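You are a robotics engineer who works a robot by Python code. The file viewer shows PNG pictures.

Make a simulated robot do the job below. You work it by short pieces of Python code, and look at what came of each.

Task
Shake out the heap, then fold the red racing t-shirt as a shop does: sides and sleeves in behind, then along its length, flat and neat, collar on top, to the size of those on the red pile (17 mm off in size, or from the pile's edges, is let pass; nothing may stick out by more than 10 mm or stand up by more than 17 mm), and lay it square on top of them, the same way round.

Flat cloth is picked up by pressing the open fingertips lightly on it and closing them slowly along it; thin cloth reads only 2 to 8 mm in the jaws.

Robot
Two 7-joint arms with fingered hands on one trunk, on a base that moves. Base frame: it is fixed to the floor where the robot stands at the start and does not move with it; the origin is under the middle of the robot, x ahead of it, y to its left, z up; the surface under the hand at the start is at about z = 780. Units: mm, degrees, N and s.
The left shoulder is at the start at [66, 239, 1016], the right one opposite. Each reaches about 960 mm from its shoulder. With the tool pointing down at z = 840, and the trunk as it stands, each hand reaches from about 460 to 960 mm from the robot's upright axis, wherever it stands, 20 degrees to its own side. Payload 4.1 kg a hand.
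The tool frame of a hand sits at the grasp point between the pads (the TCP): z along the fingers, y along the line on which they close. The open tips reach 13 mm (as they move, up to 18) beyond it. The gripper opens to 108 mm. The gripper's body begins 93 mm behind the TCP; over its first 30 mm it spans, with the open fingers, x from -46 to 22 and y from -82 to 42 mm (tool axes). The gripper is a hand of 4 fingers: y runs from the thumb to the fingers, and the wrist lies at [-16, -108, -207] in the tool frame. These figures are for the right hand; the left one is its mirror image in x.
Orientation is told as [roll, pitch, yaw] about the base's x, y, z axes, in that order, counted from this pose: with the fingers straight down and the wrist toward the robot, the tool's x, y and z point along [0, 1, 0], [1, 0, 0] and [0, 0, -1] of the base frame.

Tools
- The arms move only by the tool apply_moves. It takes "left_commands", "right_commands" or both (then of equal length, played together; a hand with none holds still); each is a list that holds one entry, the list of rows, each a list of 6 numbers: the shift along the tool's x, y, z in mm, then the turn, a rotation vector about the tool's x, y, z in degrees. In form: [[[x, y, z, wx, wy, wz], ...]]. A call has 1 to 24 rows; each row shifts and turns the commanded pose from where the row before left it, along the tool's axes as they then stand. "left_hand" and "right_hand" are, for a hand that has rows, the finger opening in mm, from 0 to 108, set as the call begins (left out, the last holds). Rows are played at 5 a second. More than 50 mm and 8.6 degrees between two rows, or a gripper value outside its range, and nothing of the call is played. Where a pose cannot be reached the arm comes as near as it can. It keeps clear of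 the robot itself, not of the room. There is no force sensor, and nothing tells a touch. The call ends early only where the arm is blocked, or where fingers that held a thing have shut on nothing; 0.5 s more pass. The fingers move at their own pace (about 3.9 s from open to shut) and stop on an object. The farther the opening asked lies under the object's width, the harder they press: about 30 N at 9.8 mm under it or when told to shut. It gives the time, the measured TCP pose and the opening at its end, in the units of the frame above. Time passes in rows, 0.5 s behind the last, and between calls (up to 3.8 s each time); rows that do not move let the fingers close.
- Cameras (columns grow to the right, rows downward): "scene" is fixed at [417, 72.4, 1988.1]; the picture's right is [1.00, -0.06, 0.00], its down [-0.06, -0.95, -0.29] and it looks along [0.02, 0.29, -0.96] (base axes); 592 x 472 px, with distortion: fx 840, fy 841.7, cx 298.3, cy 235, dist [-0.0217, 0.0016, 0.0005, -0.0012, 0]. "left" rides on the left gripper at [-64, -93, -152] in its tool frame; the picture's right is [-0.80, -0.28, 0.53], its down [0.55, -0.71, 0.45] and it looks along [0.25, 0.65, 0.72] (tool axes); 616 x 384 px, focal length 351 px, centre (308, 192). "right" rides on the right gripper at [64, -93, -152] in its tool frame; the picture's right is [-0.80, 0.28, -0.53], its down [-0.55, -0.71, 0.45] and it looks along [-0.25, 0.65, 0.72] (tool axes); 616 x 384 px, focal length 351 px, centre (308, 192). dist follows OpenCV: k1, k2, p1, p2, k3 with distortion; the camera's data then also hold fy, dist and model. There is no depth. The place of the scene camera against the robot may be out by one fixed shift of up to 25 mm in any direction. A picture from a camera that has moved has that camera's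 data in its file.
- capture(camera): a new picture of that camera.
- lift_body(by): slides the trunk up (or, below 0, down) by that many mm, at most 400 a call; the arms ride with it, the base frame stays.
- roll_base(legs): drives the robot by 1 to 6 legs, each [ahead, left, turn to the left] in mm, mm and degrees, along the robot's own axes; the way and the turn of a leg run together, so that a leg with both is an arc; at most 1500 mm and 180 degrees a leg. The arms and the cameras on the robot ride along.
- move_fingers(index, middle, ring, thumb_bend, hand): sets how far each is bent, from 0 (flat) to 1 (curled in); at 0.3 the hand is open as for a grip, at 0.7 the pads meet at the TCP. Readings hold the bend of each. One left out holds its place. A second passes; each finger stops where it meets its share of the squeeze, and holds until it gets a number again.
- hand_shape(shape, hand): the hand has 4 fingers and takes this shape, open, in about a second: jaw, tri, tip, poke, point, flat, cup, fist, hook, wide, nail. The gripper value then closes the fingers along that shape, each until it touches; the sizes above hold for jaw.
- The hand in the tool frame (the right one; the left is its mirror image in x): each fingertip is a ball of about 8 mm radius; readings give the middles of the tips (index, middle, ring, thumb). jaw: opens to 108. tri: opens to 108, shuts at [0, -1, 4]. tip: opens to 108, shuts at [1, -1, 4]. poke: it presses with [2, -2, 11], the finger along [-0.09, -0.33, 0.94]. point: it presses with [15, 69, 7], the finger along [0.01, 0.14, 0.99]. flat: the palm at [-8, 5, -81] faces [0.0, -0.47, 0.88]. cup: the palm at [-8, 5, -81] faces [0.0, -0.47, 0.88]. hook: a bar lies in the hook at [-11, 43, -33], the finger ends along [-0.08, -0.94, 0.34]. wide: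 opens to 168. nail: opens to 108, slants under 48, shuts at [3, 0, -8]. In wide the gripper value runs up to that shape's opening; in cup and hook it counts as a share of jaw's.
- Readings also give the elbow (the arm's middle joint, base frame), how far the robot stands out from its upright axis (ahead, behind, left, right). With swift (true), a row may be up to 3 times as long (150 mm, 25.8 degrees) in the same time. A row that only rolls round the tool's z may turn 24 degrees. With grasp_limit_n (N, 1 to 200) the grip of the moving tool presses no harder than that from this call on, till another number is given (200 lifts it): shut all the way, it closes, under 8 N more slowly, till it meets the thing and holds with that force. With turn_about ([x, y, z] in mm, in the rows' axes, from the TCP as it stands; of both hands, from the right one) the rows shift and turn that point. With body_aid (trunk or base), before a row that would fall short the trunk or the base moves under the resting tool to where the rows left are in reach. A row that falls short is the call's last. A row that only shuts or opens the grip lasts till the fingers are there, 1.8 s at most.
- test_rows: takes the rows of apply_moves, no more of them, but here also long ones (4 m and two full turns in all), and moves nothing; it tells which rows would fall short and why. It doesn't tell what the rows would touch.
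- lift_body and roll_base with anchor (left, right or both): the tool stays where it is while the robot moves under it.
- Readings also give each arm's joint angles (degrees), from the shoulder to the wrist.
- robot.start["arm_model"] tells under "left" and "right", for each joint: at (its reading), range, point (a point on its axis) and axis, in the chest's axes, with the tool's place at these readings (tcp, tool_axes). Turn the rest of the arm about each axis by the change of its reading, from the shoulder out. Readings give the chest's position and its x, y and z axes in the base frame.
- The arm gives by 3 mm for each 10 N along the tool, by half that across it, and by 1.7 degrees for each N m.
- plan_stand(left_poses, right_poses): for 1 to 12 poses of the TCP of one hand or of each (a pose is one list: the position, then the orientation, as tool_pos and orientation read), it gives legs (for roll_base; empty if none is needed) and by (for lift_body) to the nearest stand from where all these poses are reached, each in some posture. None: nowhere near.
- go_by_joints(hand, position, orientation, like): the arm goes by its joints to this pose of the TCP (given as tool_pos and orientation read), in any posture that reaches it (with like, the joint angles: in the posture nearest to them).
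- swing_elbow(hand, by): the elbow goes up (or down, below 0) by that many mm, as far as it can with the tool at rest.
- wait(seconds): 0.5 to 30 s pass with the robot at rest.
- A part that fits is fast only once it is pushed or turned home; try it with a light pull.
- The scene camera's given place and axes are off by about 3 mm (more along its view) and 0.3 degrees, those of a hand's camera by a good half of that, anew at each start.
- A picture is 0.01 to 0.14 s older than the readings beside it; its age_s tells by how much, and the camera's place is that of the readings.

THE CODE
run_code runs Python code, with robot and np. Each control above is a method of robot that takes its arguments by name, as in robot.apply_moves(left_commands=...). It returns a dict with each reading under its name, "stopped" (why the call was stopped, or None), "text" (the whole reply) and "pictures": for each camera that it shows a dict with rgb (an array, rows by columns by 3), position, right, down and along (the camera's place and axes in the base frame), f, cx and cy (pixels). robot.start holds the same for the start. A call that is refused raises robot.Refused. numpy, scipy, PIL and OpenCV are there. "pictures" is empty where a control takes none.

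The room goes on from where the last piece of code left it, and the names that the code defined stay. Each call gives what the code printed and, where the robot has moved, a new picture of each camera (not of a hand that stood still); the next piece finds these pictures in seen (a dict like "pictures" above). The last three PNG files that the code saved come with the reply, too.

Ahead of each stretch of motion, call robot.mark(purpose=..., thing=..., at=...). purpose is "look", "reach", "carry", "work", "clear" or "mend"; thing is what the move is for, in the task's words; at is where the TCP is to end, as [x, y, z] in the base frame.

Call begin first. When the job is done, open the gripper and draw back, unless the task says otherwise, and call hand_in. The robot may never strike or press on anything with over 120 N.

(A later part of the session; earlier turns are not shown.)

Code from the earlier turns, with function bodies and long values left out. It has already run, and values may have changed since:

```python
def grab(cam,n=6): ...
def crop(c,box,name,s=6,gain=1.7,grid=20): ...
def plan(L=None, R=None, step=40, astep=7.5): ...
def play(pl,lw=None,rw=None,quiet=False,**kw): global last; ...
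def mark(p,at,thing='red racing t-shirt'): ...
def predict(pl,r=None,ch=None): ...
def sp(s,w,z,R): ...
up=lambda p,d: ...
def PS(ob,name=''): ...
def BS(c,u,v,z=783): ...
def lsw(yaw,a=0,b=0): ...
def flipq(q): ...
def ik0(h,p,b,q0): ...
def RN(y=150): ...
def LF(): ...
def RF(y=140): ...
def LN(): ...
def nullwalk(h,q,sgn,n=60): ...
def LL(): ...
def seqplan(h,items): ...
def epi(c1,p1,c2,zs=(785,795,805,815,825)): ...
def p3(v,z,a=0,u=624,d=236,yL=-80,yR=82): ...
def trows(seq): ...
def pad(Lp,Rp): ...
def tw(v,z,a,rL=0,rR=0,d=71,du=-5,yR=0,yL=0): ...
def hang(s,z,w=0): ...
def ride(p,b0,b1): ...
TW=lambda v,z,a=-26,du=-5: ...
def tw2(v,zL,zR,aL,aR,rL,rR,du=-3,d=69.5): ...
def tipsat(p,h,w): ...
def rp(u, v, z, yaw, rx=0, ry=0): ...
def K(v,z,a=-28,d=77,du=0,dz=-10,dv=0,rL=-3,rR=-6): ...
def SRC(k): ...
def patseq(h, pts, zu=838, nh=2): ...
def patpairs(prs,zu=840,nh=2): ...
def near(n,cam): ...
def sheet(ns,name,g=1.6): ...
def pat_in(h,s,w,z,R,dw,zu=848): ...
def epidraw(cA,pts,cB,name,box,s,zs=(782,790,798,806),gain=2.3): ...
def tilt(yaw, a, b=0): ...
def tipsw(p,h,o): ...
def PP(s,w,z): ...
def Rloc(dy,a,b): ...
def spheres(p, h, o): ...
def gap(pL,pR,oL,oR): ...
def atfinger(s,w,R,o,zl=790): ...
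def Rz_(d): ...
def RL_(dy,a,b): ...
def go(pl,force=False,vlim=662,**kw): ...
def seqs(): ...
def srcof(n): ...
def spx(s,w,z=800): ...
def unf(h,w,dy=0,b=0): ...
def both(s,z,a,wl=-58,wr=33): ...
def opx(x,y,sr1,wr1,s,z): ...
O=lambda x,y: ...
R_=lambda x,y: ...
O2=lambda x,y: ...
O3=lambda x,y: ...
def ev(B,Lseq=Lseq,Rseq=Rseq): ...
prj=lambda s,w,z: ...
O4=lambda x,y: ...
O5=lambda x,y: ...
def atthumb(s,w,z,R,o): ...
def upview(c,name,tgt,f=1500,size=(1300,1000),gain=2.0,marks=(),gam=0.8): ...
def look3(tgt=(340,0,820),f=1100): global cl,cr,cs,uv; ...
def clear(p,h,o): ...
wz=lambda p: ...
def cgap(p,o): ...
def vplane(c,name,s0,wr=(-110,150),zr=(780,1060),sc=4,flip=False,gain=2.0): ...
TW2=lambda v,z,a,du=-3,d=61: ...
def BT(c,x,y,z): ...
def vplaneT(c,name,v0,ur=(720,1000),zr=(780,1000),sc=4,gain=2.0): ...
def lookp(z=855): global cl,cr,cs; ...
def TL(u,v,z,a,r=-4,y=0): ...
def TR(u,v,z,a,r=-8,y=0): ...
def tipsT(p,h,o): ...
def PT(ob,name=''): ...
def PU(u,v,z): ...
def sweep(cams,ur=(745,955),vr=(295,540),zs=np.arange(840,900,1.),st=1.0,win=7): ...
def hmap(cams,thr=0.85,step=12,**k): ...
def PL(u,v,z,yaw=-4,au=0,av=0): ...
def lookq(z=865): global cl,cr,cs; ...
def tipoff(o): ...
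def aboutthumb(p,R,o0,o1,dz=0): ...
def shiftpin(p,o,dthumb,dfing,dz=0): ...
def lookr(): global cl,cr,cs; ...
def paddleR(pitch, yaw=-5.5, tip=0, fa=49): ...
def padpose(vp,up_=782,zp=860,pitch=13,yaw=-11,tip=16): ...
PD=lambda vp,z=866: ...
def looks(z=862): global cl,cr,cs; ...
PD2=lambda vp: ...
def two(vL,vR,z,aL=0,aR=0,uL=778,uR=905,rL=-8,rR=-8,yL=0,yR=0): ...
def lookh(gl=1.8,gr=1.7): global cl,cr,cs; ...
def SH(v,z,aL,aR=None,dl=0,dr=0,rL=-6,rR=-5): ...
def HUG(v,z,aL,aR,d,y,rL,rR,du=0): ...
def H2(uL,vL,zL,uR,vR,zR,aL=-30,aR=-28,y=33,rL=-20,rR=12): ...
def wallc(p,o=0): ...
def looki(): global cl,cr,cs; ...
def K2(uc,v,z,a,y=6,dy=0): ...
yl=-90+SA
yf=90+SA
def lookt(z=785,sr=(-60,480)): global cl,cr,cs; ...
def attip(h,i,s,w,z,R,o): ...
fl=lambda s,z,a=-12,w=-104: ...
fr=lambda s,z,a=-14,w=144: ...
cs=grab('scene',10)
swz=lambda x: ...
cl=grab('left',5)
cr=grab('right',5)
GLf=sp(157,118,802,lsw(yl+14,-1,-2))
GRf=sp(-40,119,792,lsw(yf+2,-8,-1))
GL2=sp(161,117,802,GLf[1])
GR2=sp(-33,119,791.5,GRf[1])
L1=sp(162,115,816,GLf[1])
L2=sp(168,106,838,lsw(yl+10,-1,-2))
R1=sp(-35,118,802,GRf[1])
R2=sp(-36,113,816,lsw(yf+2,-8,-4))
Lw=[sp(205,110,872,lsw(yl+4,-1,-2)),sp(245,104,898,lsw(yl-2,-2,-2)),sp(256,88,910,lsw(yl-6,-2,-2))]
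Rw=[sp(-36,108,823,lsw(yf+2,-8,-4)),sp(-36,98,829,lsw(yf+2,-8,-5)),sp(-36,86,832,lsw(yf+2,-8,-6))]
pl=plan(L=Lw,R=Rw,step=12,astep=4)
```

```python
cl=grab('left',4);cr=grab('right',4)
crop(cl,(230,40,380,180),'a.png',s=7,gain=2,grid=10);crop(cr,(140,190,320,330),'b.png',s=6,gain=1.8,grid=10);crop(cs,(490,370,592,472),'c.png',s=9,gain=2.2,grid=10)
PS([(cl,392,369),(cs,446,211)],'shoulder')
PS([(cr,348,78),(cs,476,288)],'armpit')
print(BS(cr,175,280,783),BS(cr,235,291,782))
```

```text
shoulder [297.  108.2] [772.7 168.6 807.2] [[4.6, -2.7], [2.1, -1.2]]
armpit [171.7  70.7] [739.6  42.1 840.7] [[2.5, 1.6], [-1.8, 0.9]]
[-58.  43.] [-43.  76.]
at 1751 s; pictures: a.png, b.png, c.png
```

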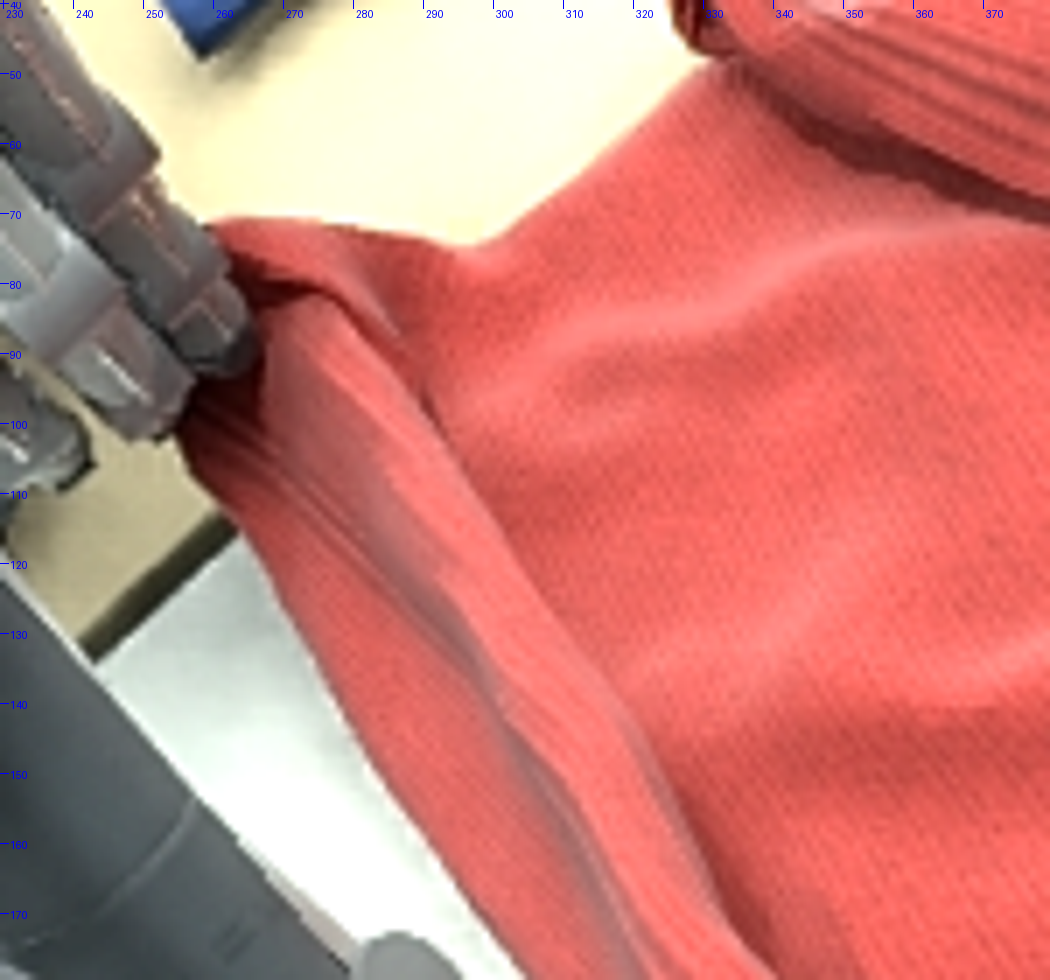

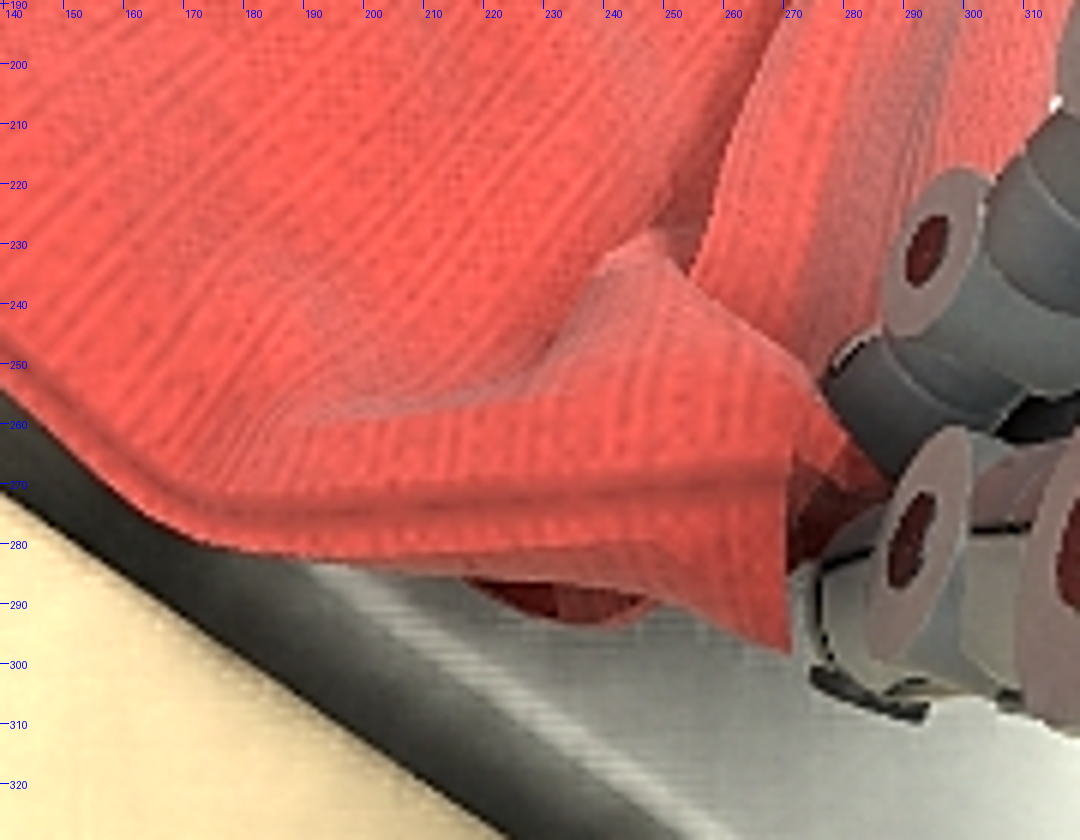

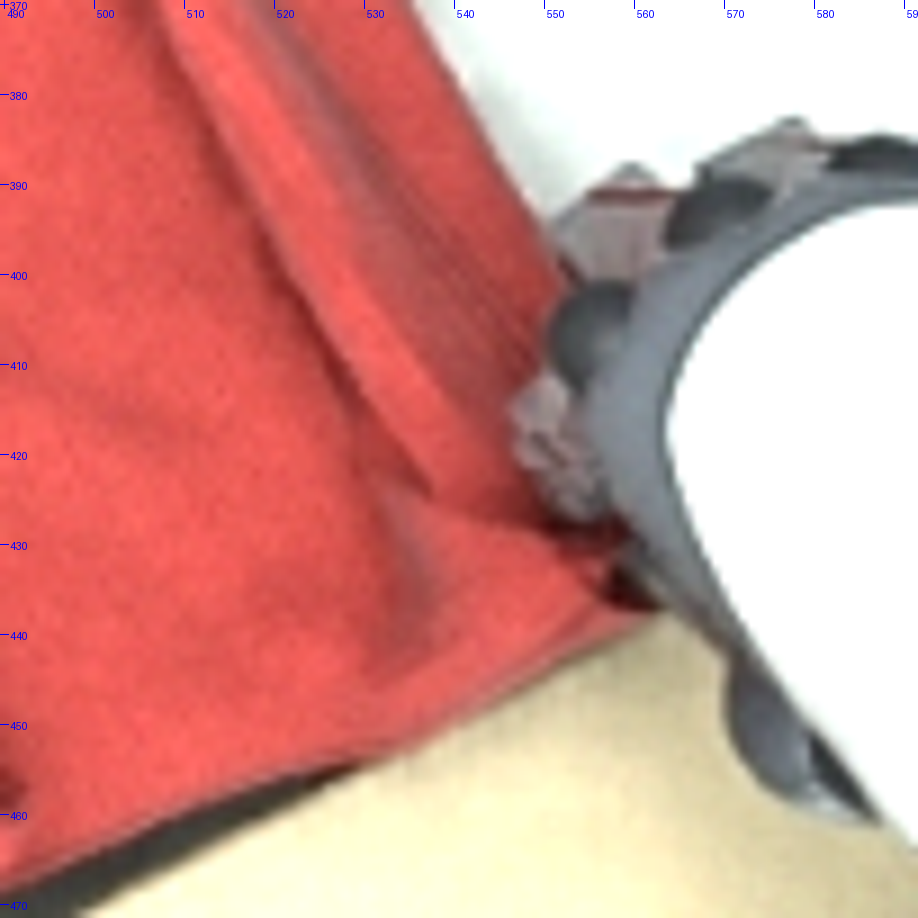

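```python
Lw=[sp(256,58,913,lsw(yl-10,-2,-3)),sp(251,20,898,lsw(yl-14,-2,-4)),sp(245,-12,866,lsw(yl-18,-2,-4))]
Rw=[sp(-36,72,838,lsw(yf+2,-8,-13)),sp(-36,56,834,lsw(yf+2,-8,-20)),sp(-36,45,824,lsw(yf+2,-8,-25))]
pl=plan(L=Lw,R=Rw,step=12,astep=3);predict(pl);print(min(gap(a,b,0,0)[0] for a,b in zip(pl['left'],pl['right'])))
r=go(pl,vlim=645)
lookt()
crop(cl,(150,0,616,384),'a.png',s=2.4,gain=2);crop(cr,(60,0,460,384),'b.png',s=2.6,gain=1.8)
```

```text
left q [  86.   40. -101.   83.  -44.   47.   98.] elbow [ 489.  448. 1196.] vmax 448.0 zmin 1196.0 err 0.0
right q [ 45.  79. -76. 100. -40.  22.  71.] elbow [ 439. -518. 1134.] vmax -476.0 zmin 1134.0 err 0.0
181
t=1753.4 stopped=None
 left: uvz=[655.5 111.7 864.7] rpy_t=[   3.2    3.  -105.9] w=0.0 q=[86.4, 39.5, -101.3, 82.9, -44.6, 46.9, 98.0] el=[ 487.  450. 1195.]
 right: uvz=[ 721.7 -167.9  823.7] rpy_t=[-25.5  -6.7  95.7] w=0.0 q=[44.6, 79.4, -75.4, 100.4, -39.6, 21.9, 69.8] el=[ 433. -517. 1137.]
 base uv=[96. 27.] hd=9.8 chest z=1169.0
 err {'left': [1.0, -0.7, -1.3], 'right': [0.4, -1.5, -0.3]}
{10: (-93, 83), 40: (-87, 89), 70: (-82, 88), 100: (-88, 88), 130: (-92, 86), 160: (-93, 83), 190: (-93, 83), 220: (-92, 83), 250: (-92, 80), 280: (-90, 90), 310: (-86, 4), 340: (-75, 29)}
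at 1754 s; pictures: scene, right, left, o.png, a.png, b.png
```

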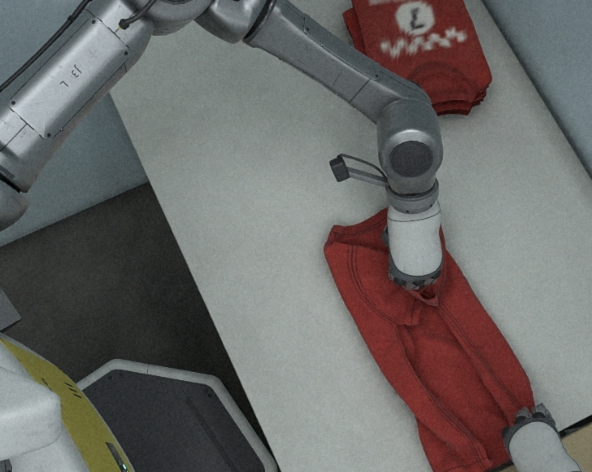

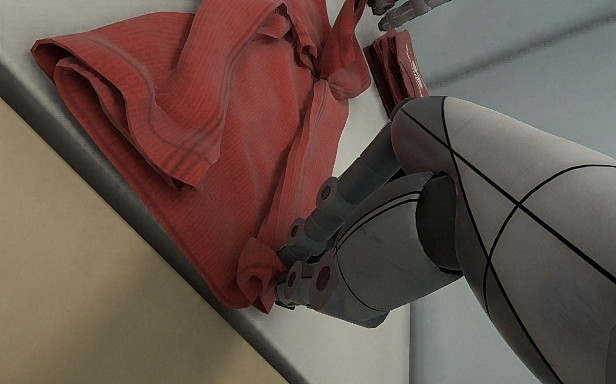

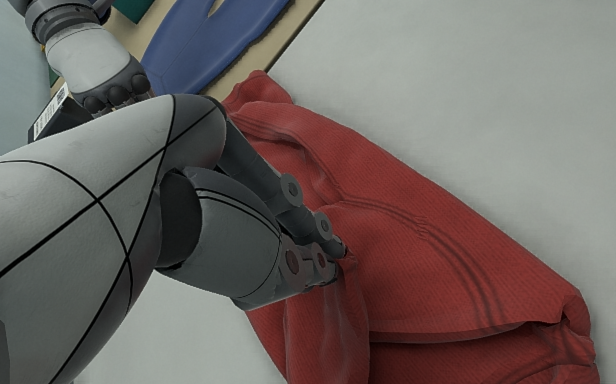

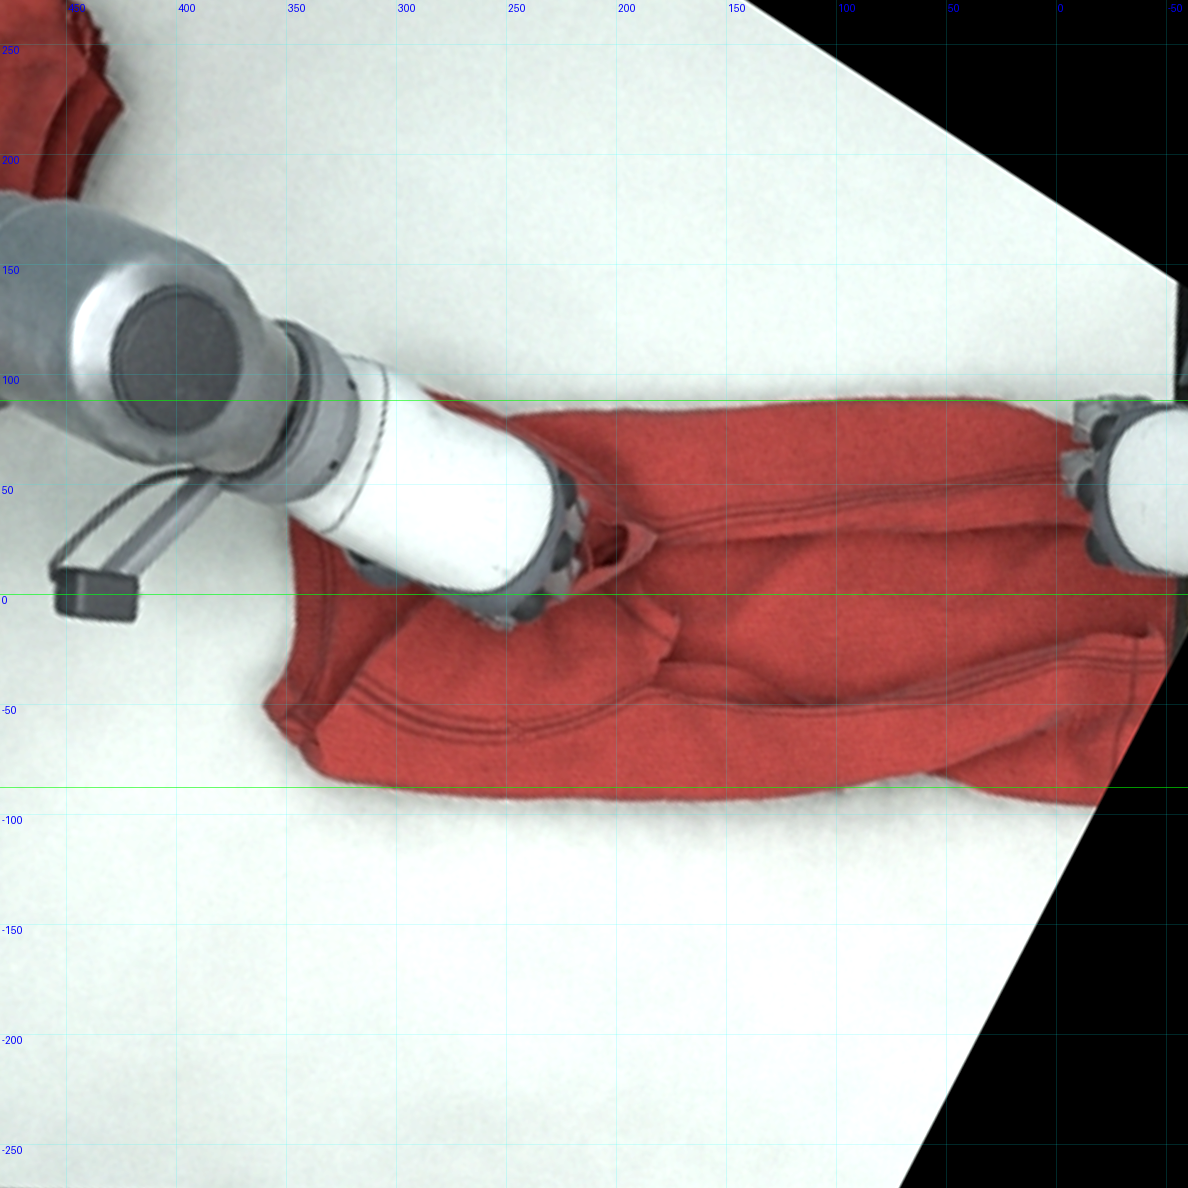

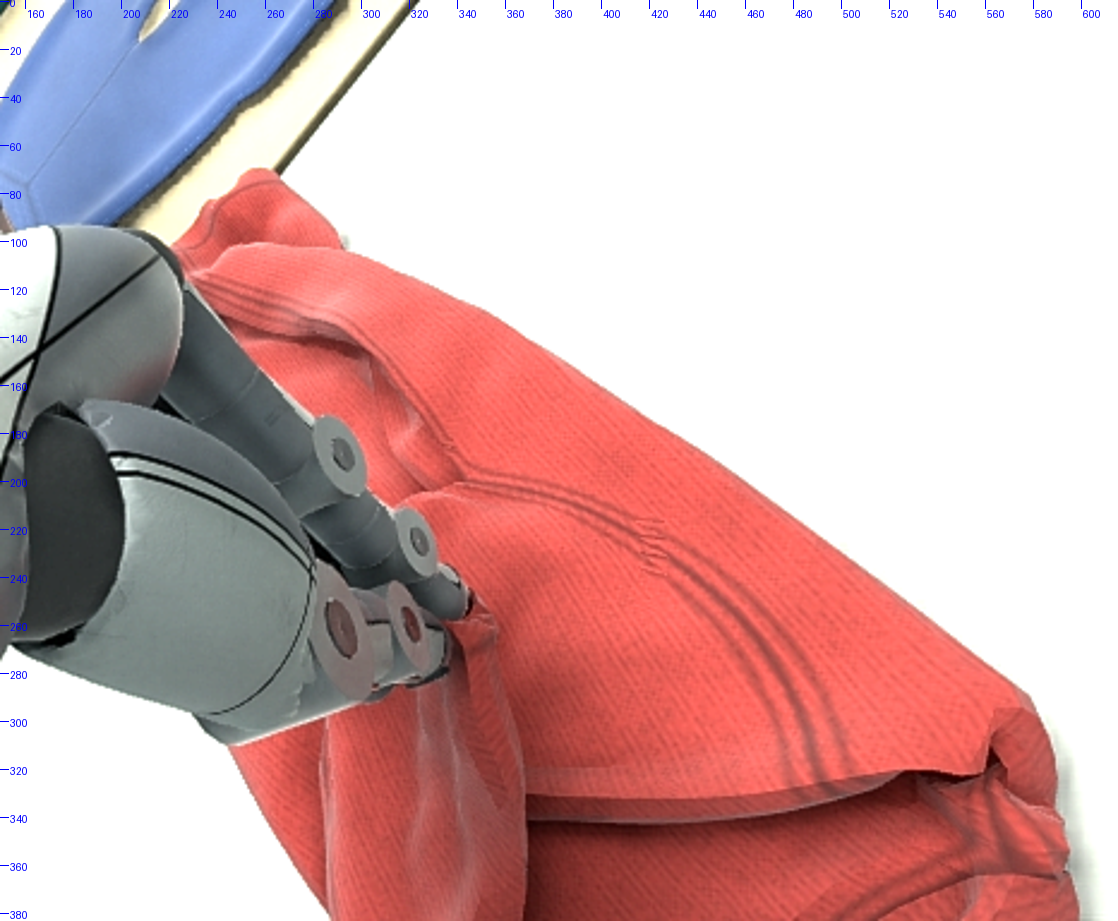

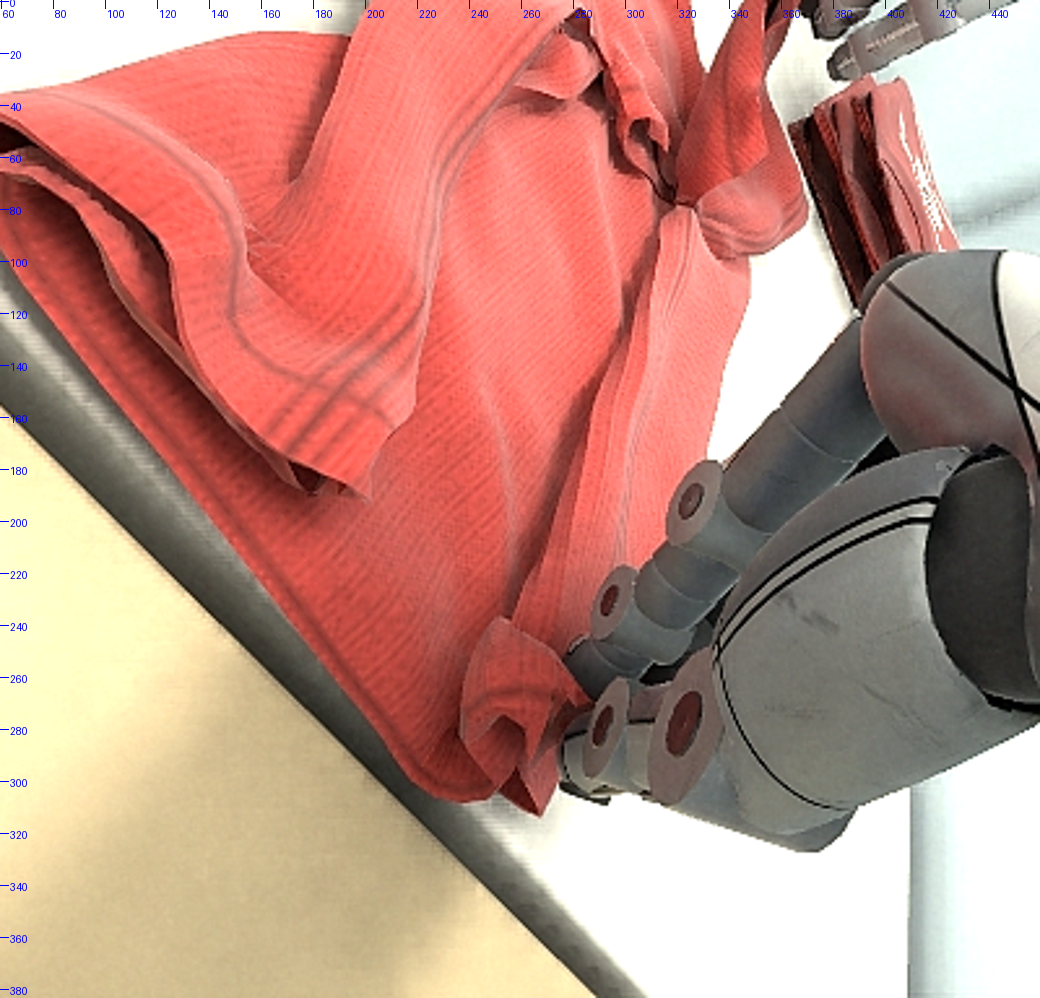

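```python
cr=grab('right',8)
crop(cr,(270,0,400,130),'a.png',s=8,gain=1.6,grid=10);crop(cs,(360,190,480,320),'b.png',s=8,gain=2.0,grid=10)
for z in (795,810,825): print(z,BS(cr,369,80,z),BS(cs,446,235,z))
print(BS(cr,347,98,785),BS(cr,347,115,785))
```

```text
795 [381. 111.] [267.  89.]
810 [318.  90.] [264.  85.]
825 [255.  68.] [261.  80.]
[276.  86.] [246.  95.]
at 1754 s; pictures: a.png, b.png
```

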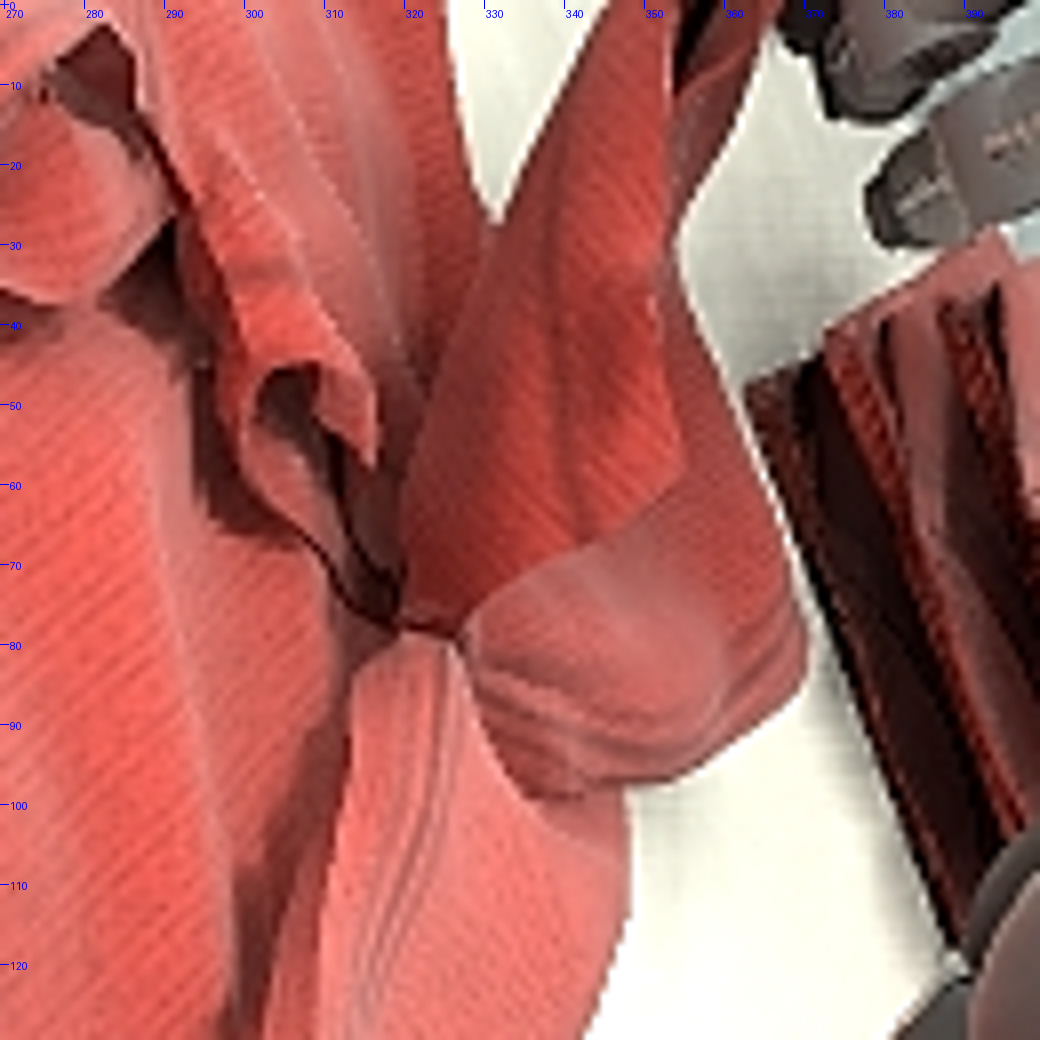

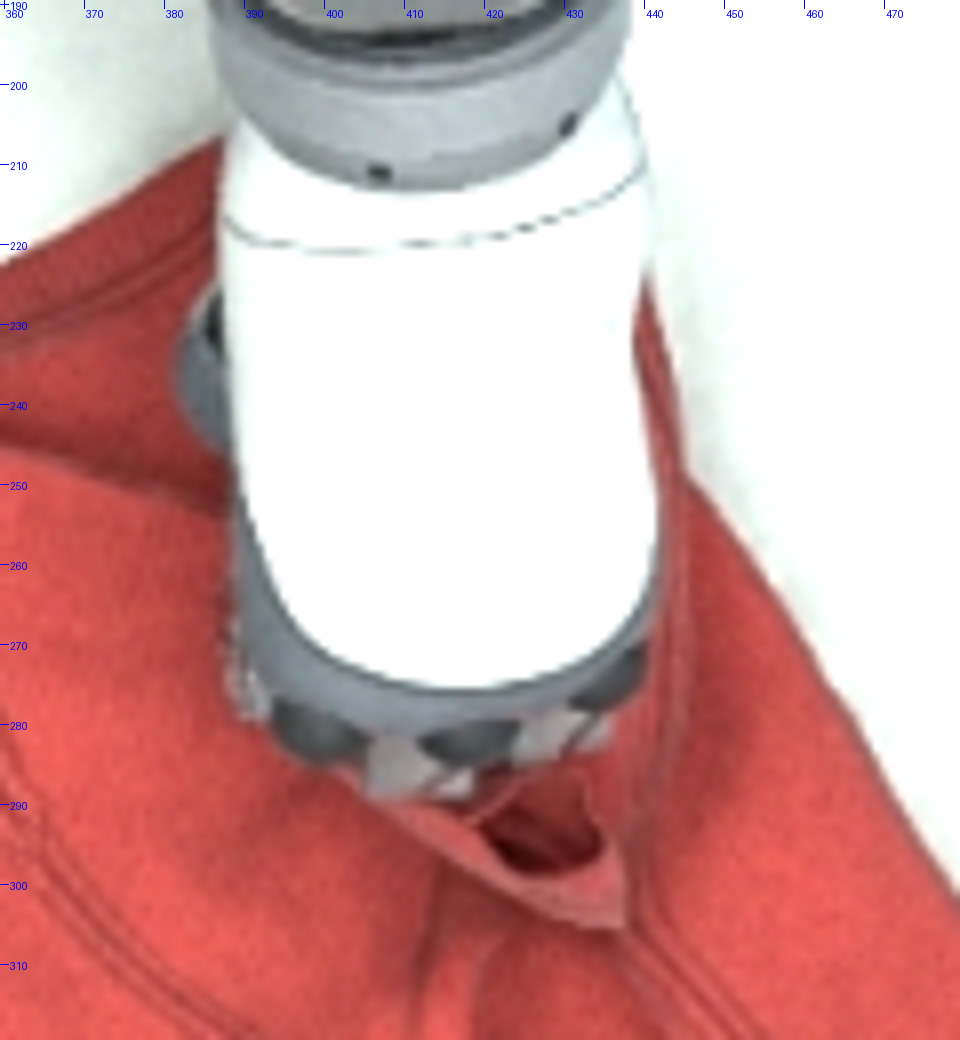

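```python
Lw=[sp(246,-36,856,lsw(yl-20,-2,-6)),sp(247,-54,838,lsw(yl-22,-2,-8))]
Rw=[sp(-37,39,817,lsw(yf+2,-8,-26)),sp(-37,35,808,lsw(yf+2,-8,-26))]
pl=plan(L=Lw,R=Rw,step=9,astep=3);predict(pl)
r=go(pl,vlim=645)
lookt()
crop(cl,(150,0,616,384),'a.png',s=2.4,gain=2);crop(cr,(200,0,400,384),'b.png',s=3.2,gain=1.6)
```

```text
left q [  85.   42. -104.   92.  -51.   40.   99.] elbow [ 481.  461. 1193.] vmax 461.0 zmin 1193.0 err 0.0
right q [ 42.  79. -75. 101. -40.  19.  68.] elbow [ 432. -521. 1123.] vmax -519.0 zmin 1123.0 err 0.0
t=1755.3 stopped=None
 left: uvz=[613.  112.6 836.4] rpy_t=[   6.6    4.9 -109.5] w=0.0 q=[85.7, 41.5, -104.1, 92.0, -51.6, 39.2, 99.5] el=[ 479.  463. 1194.]
 right: uvz=[ 711.8 -169.3  807.9] rpy_t=[-26.5  -6.8  95.7] w=0.0 q=[41.0, 79.0, -73.9, 101.3, -39.4, 19.7, 67.0] el=[ 426. -520. 1126.]
 base uv=[96. 27.] hd=9.8 chest z=1169.1
 err {'left': [0.6, -0.4, -1.6], 'right': [0.5, -1.5, -0.1]}
{10: (-94, 70), 40: (-87, 80), 70: (-82, 80), 100: (-88, 79), 130: (-92, 79), 160: (-94, 78), 190: (-94, 77), 220: (-92, 75), 250: (-93, 74), 280: (-90, 75), 310: (-87, 81), 340: (-76, 74)}
at 1755 s; pictures: scene, right, left, o.png, a.png, b.png
```

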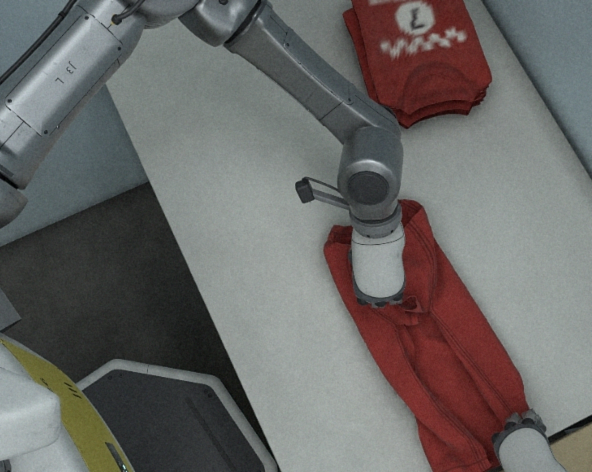

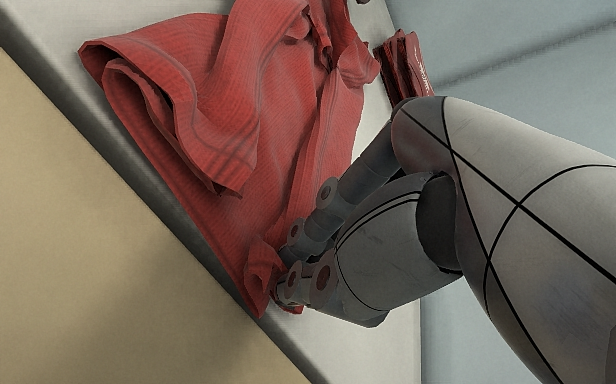

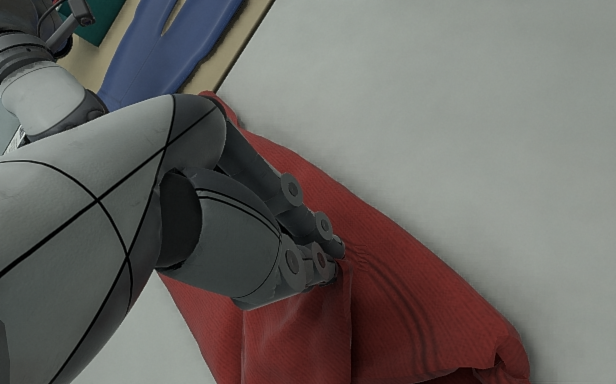

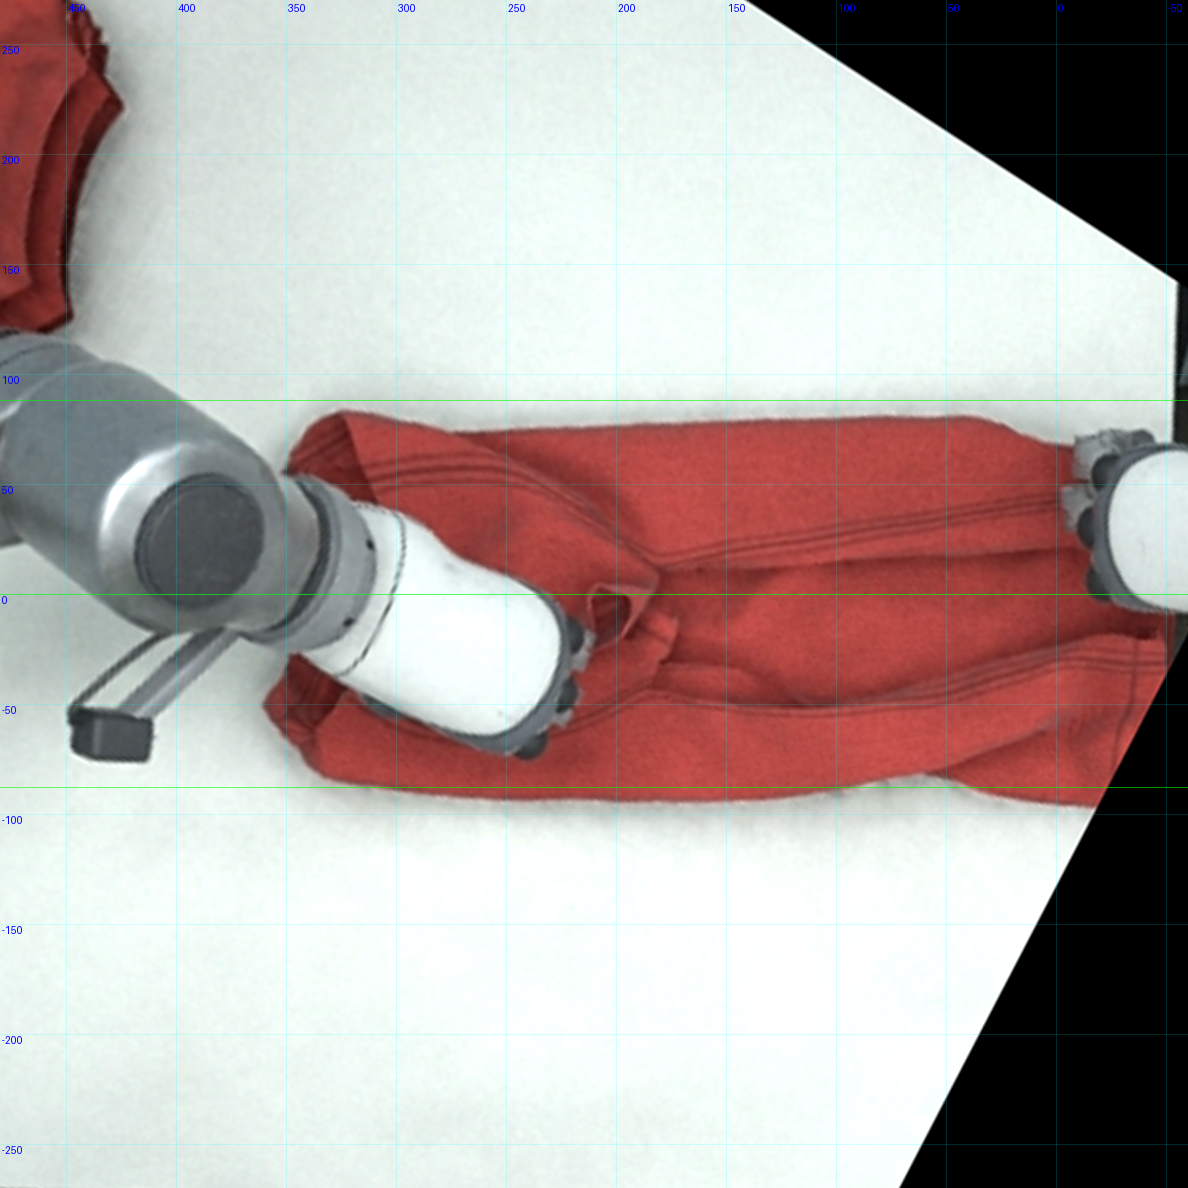

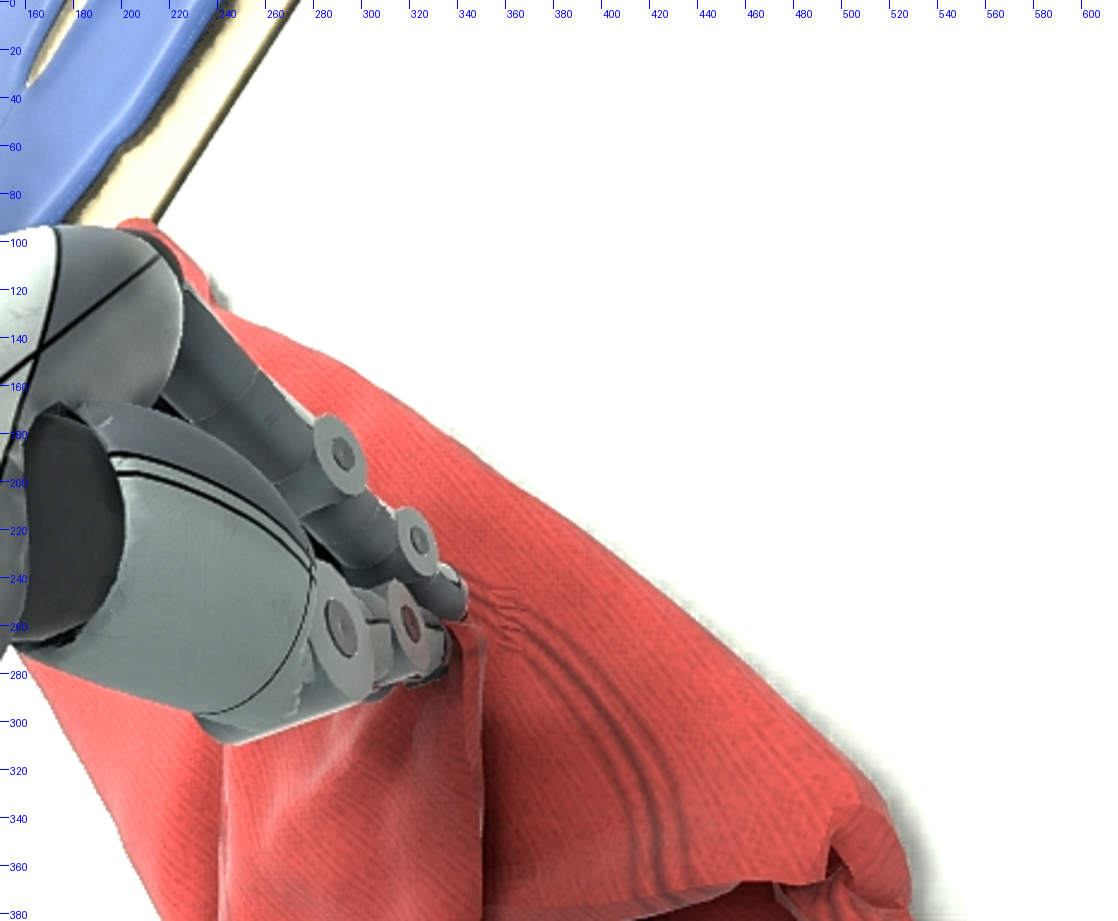

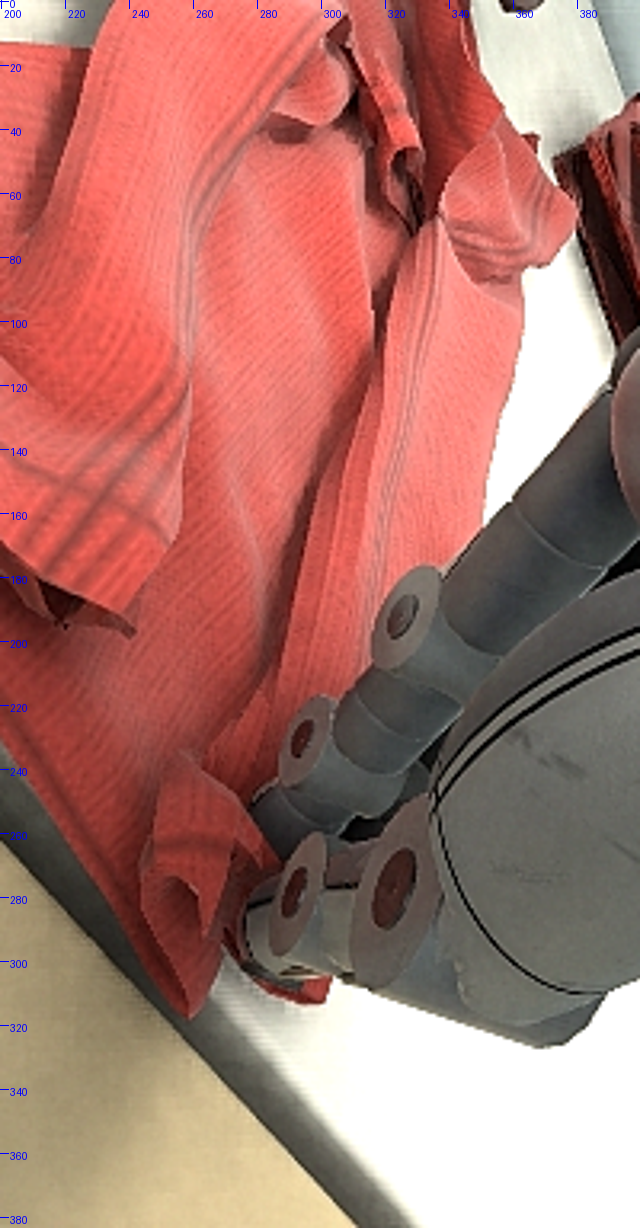

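```python
Lw=[sp(238,-55,824,lsw(yl-24,-2,-8)),sp(230,-54,814,lsw(yl-26,-2,-8))]
Rw=[sp(-37,38,805,lsw(yf+2,-8,-24)),sp(-37,41,803,lsw(yf+2,-8,-22))]
r=go(plan(L=Lw,R=Rw,step=8,astep=3),vlim=645,quiet=True)
fl=lambda d,z,a=-2:sp(230-0.8*d,-54-0.6*d,z,lsw(yl-26,a,-8))
fr=lambda s,z,a=-8,b=-22:sp(s,41,z,lsw(yf+2,a,b))
Lw=[fl(0,814),fl(1,814),fl(3,815),fl(7,815),fl(13,816),fl(20,818),fl(27,823),fl(32,835),fl(32,855)]
Rw=[fr(-37,803),fr(-38,804),fr(-41,804,-6),fr(-45,804,-4),fr(-51,804,-2),fr(-58,805,0),fr(-65,809,0,-20),fr(-69,822,0,-17),fr(-66,845,-2,-13)]
mark('clear',Lw[-1])
r=go({'left':Lw,'right':Rw},lw=26,rw=26,vlim=645,quiet=True)
HL=sp(40,-135,900,lsw(yl-6,-4,-4));HR=sp(-40,105,890,lsw(yf+4,-6,-2))
pl=plan(L=[sp(170,-100,895,lsw(yl-18,-3,-6))],R=[HR],step=28,astep=5);predict(pl)
r=go(pl,vlim=645)
lookt()
crop(cl,(150,0,616,384),'a.png',s=2.4,gain=2);crop(cr,(0,0,400,384),'b.png',s=2.8,gain=1.6)
```

```text
left q [  96.   36. -106.  100.  -52.   33.  118.] elbow [ 502.  409. 1253.] vmax 425.0 zmin 1221.0 err 0.0
right q [ 68.  70. -88.  74. -33.  57.  85.] elbow [ 520. -451. 1173.] vmax -451.0 zmin 1173.0 err 0.0
t=1761.2 stopped=None
 left: uvz=[570.   33.6 893.5] rpy_t=[   4.6    4.8 -105.9] w=25.9 q=[96.8, 35.8, -106.2, 99.7, -52.3, 33.2, 118.8] el=[ 500.  410. 1254.]
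 right: uvz=[ 782.2 -169.7  890.1] rpy_t=[-2.2 -6.  95.9] w=25.2 q=[67.6, 70.4, -87.5, 74.6, -33.3, 57.0, 85.2] el=[ 514. -450. 1176.]
 base uv=[96. 27.] hd=9.8 chest z=1169.1
 err {'left': [0.9, -0.8, -1.5], 'right': [0.9, -1.4, 0.1]}
{10: (-94, 75), 40: (-87, 84), 70: (-83, 83), 100: (-89, 80), 130: (-76, 80), 160: (-28, 80), 190: (-17, 78), 220: (3, 76), 250: (-92, 75), 280: (-90, 74), 310: (60, 80), 340: (-71, -64)}
at 1761 s; pictures: scene, right, left, o.png, a.png, b.png
```

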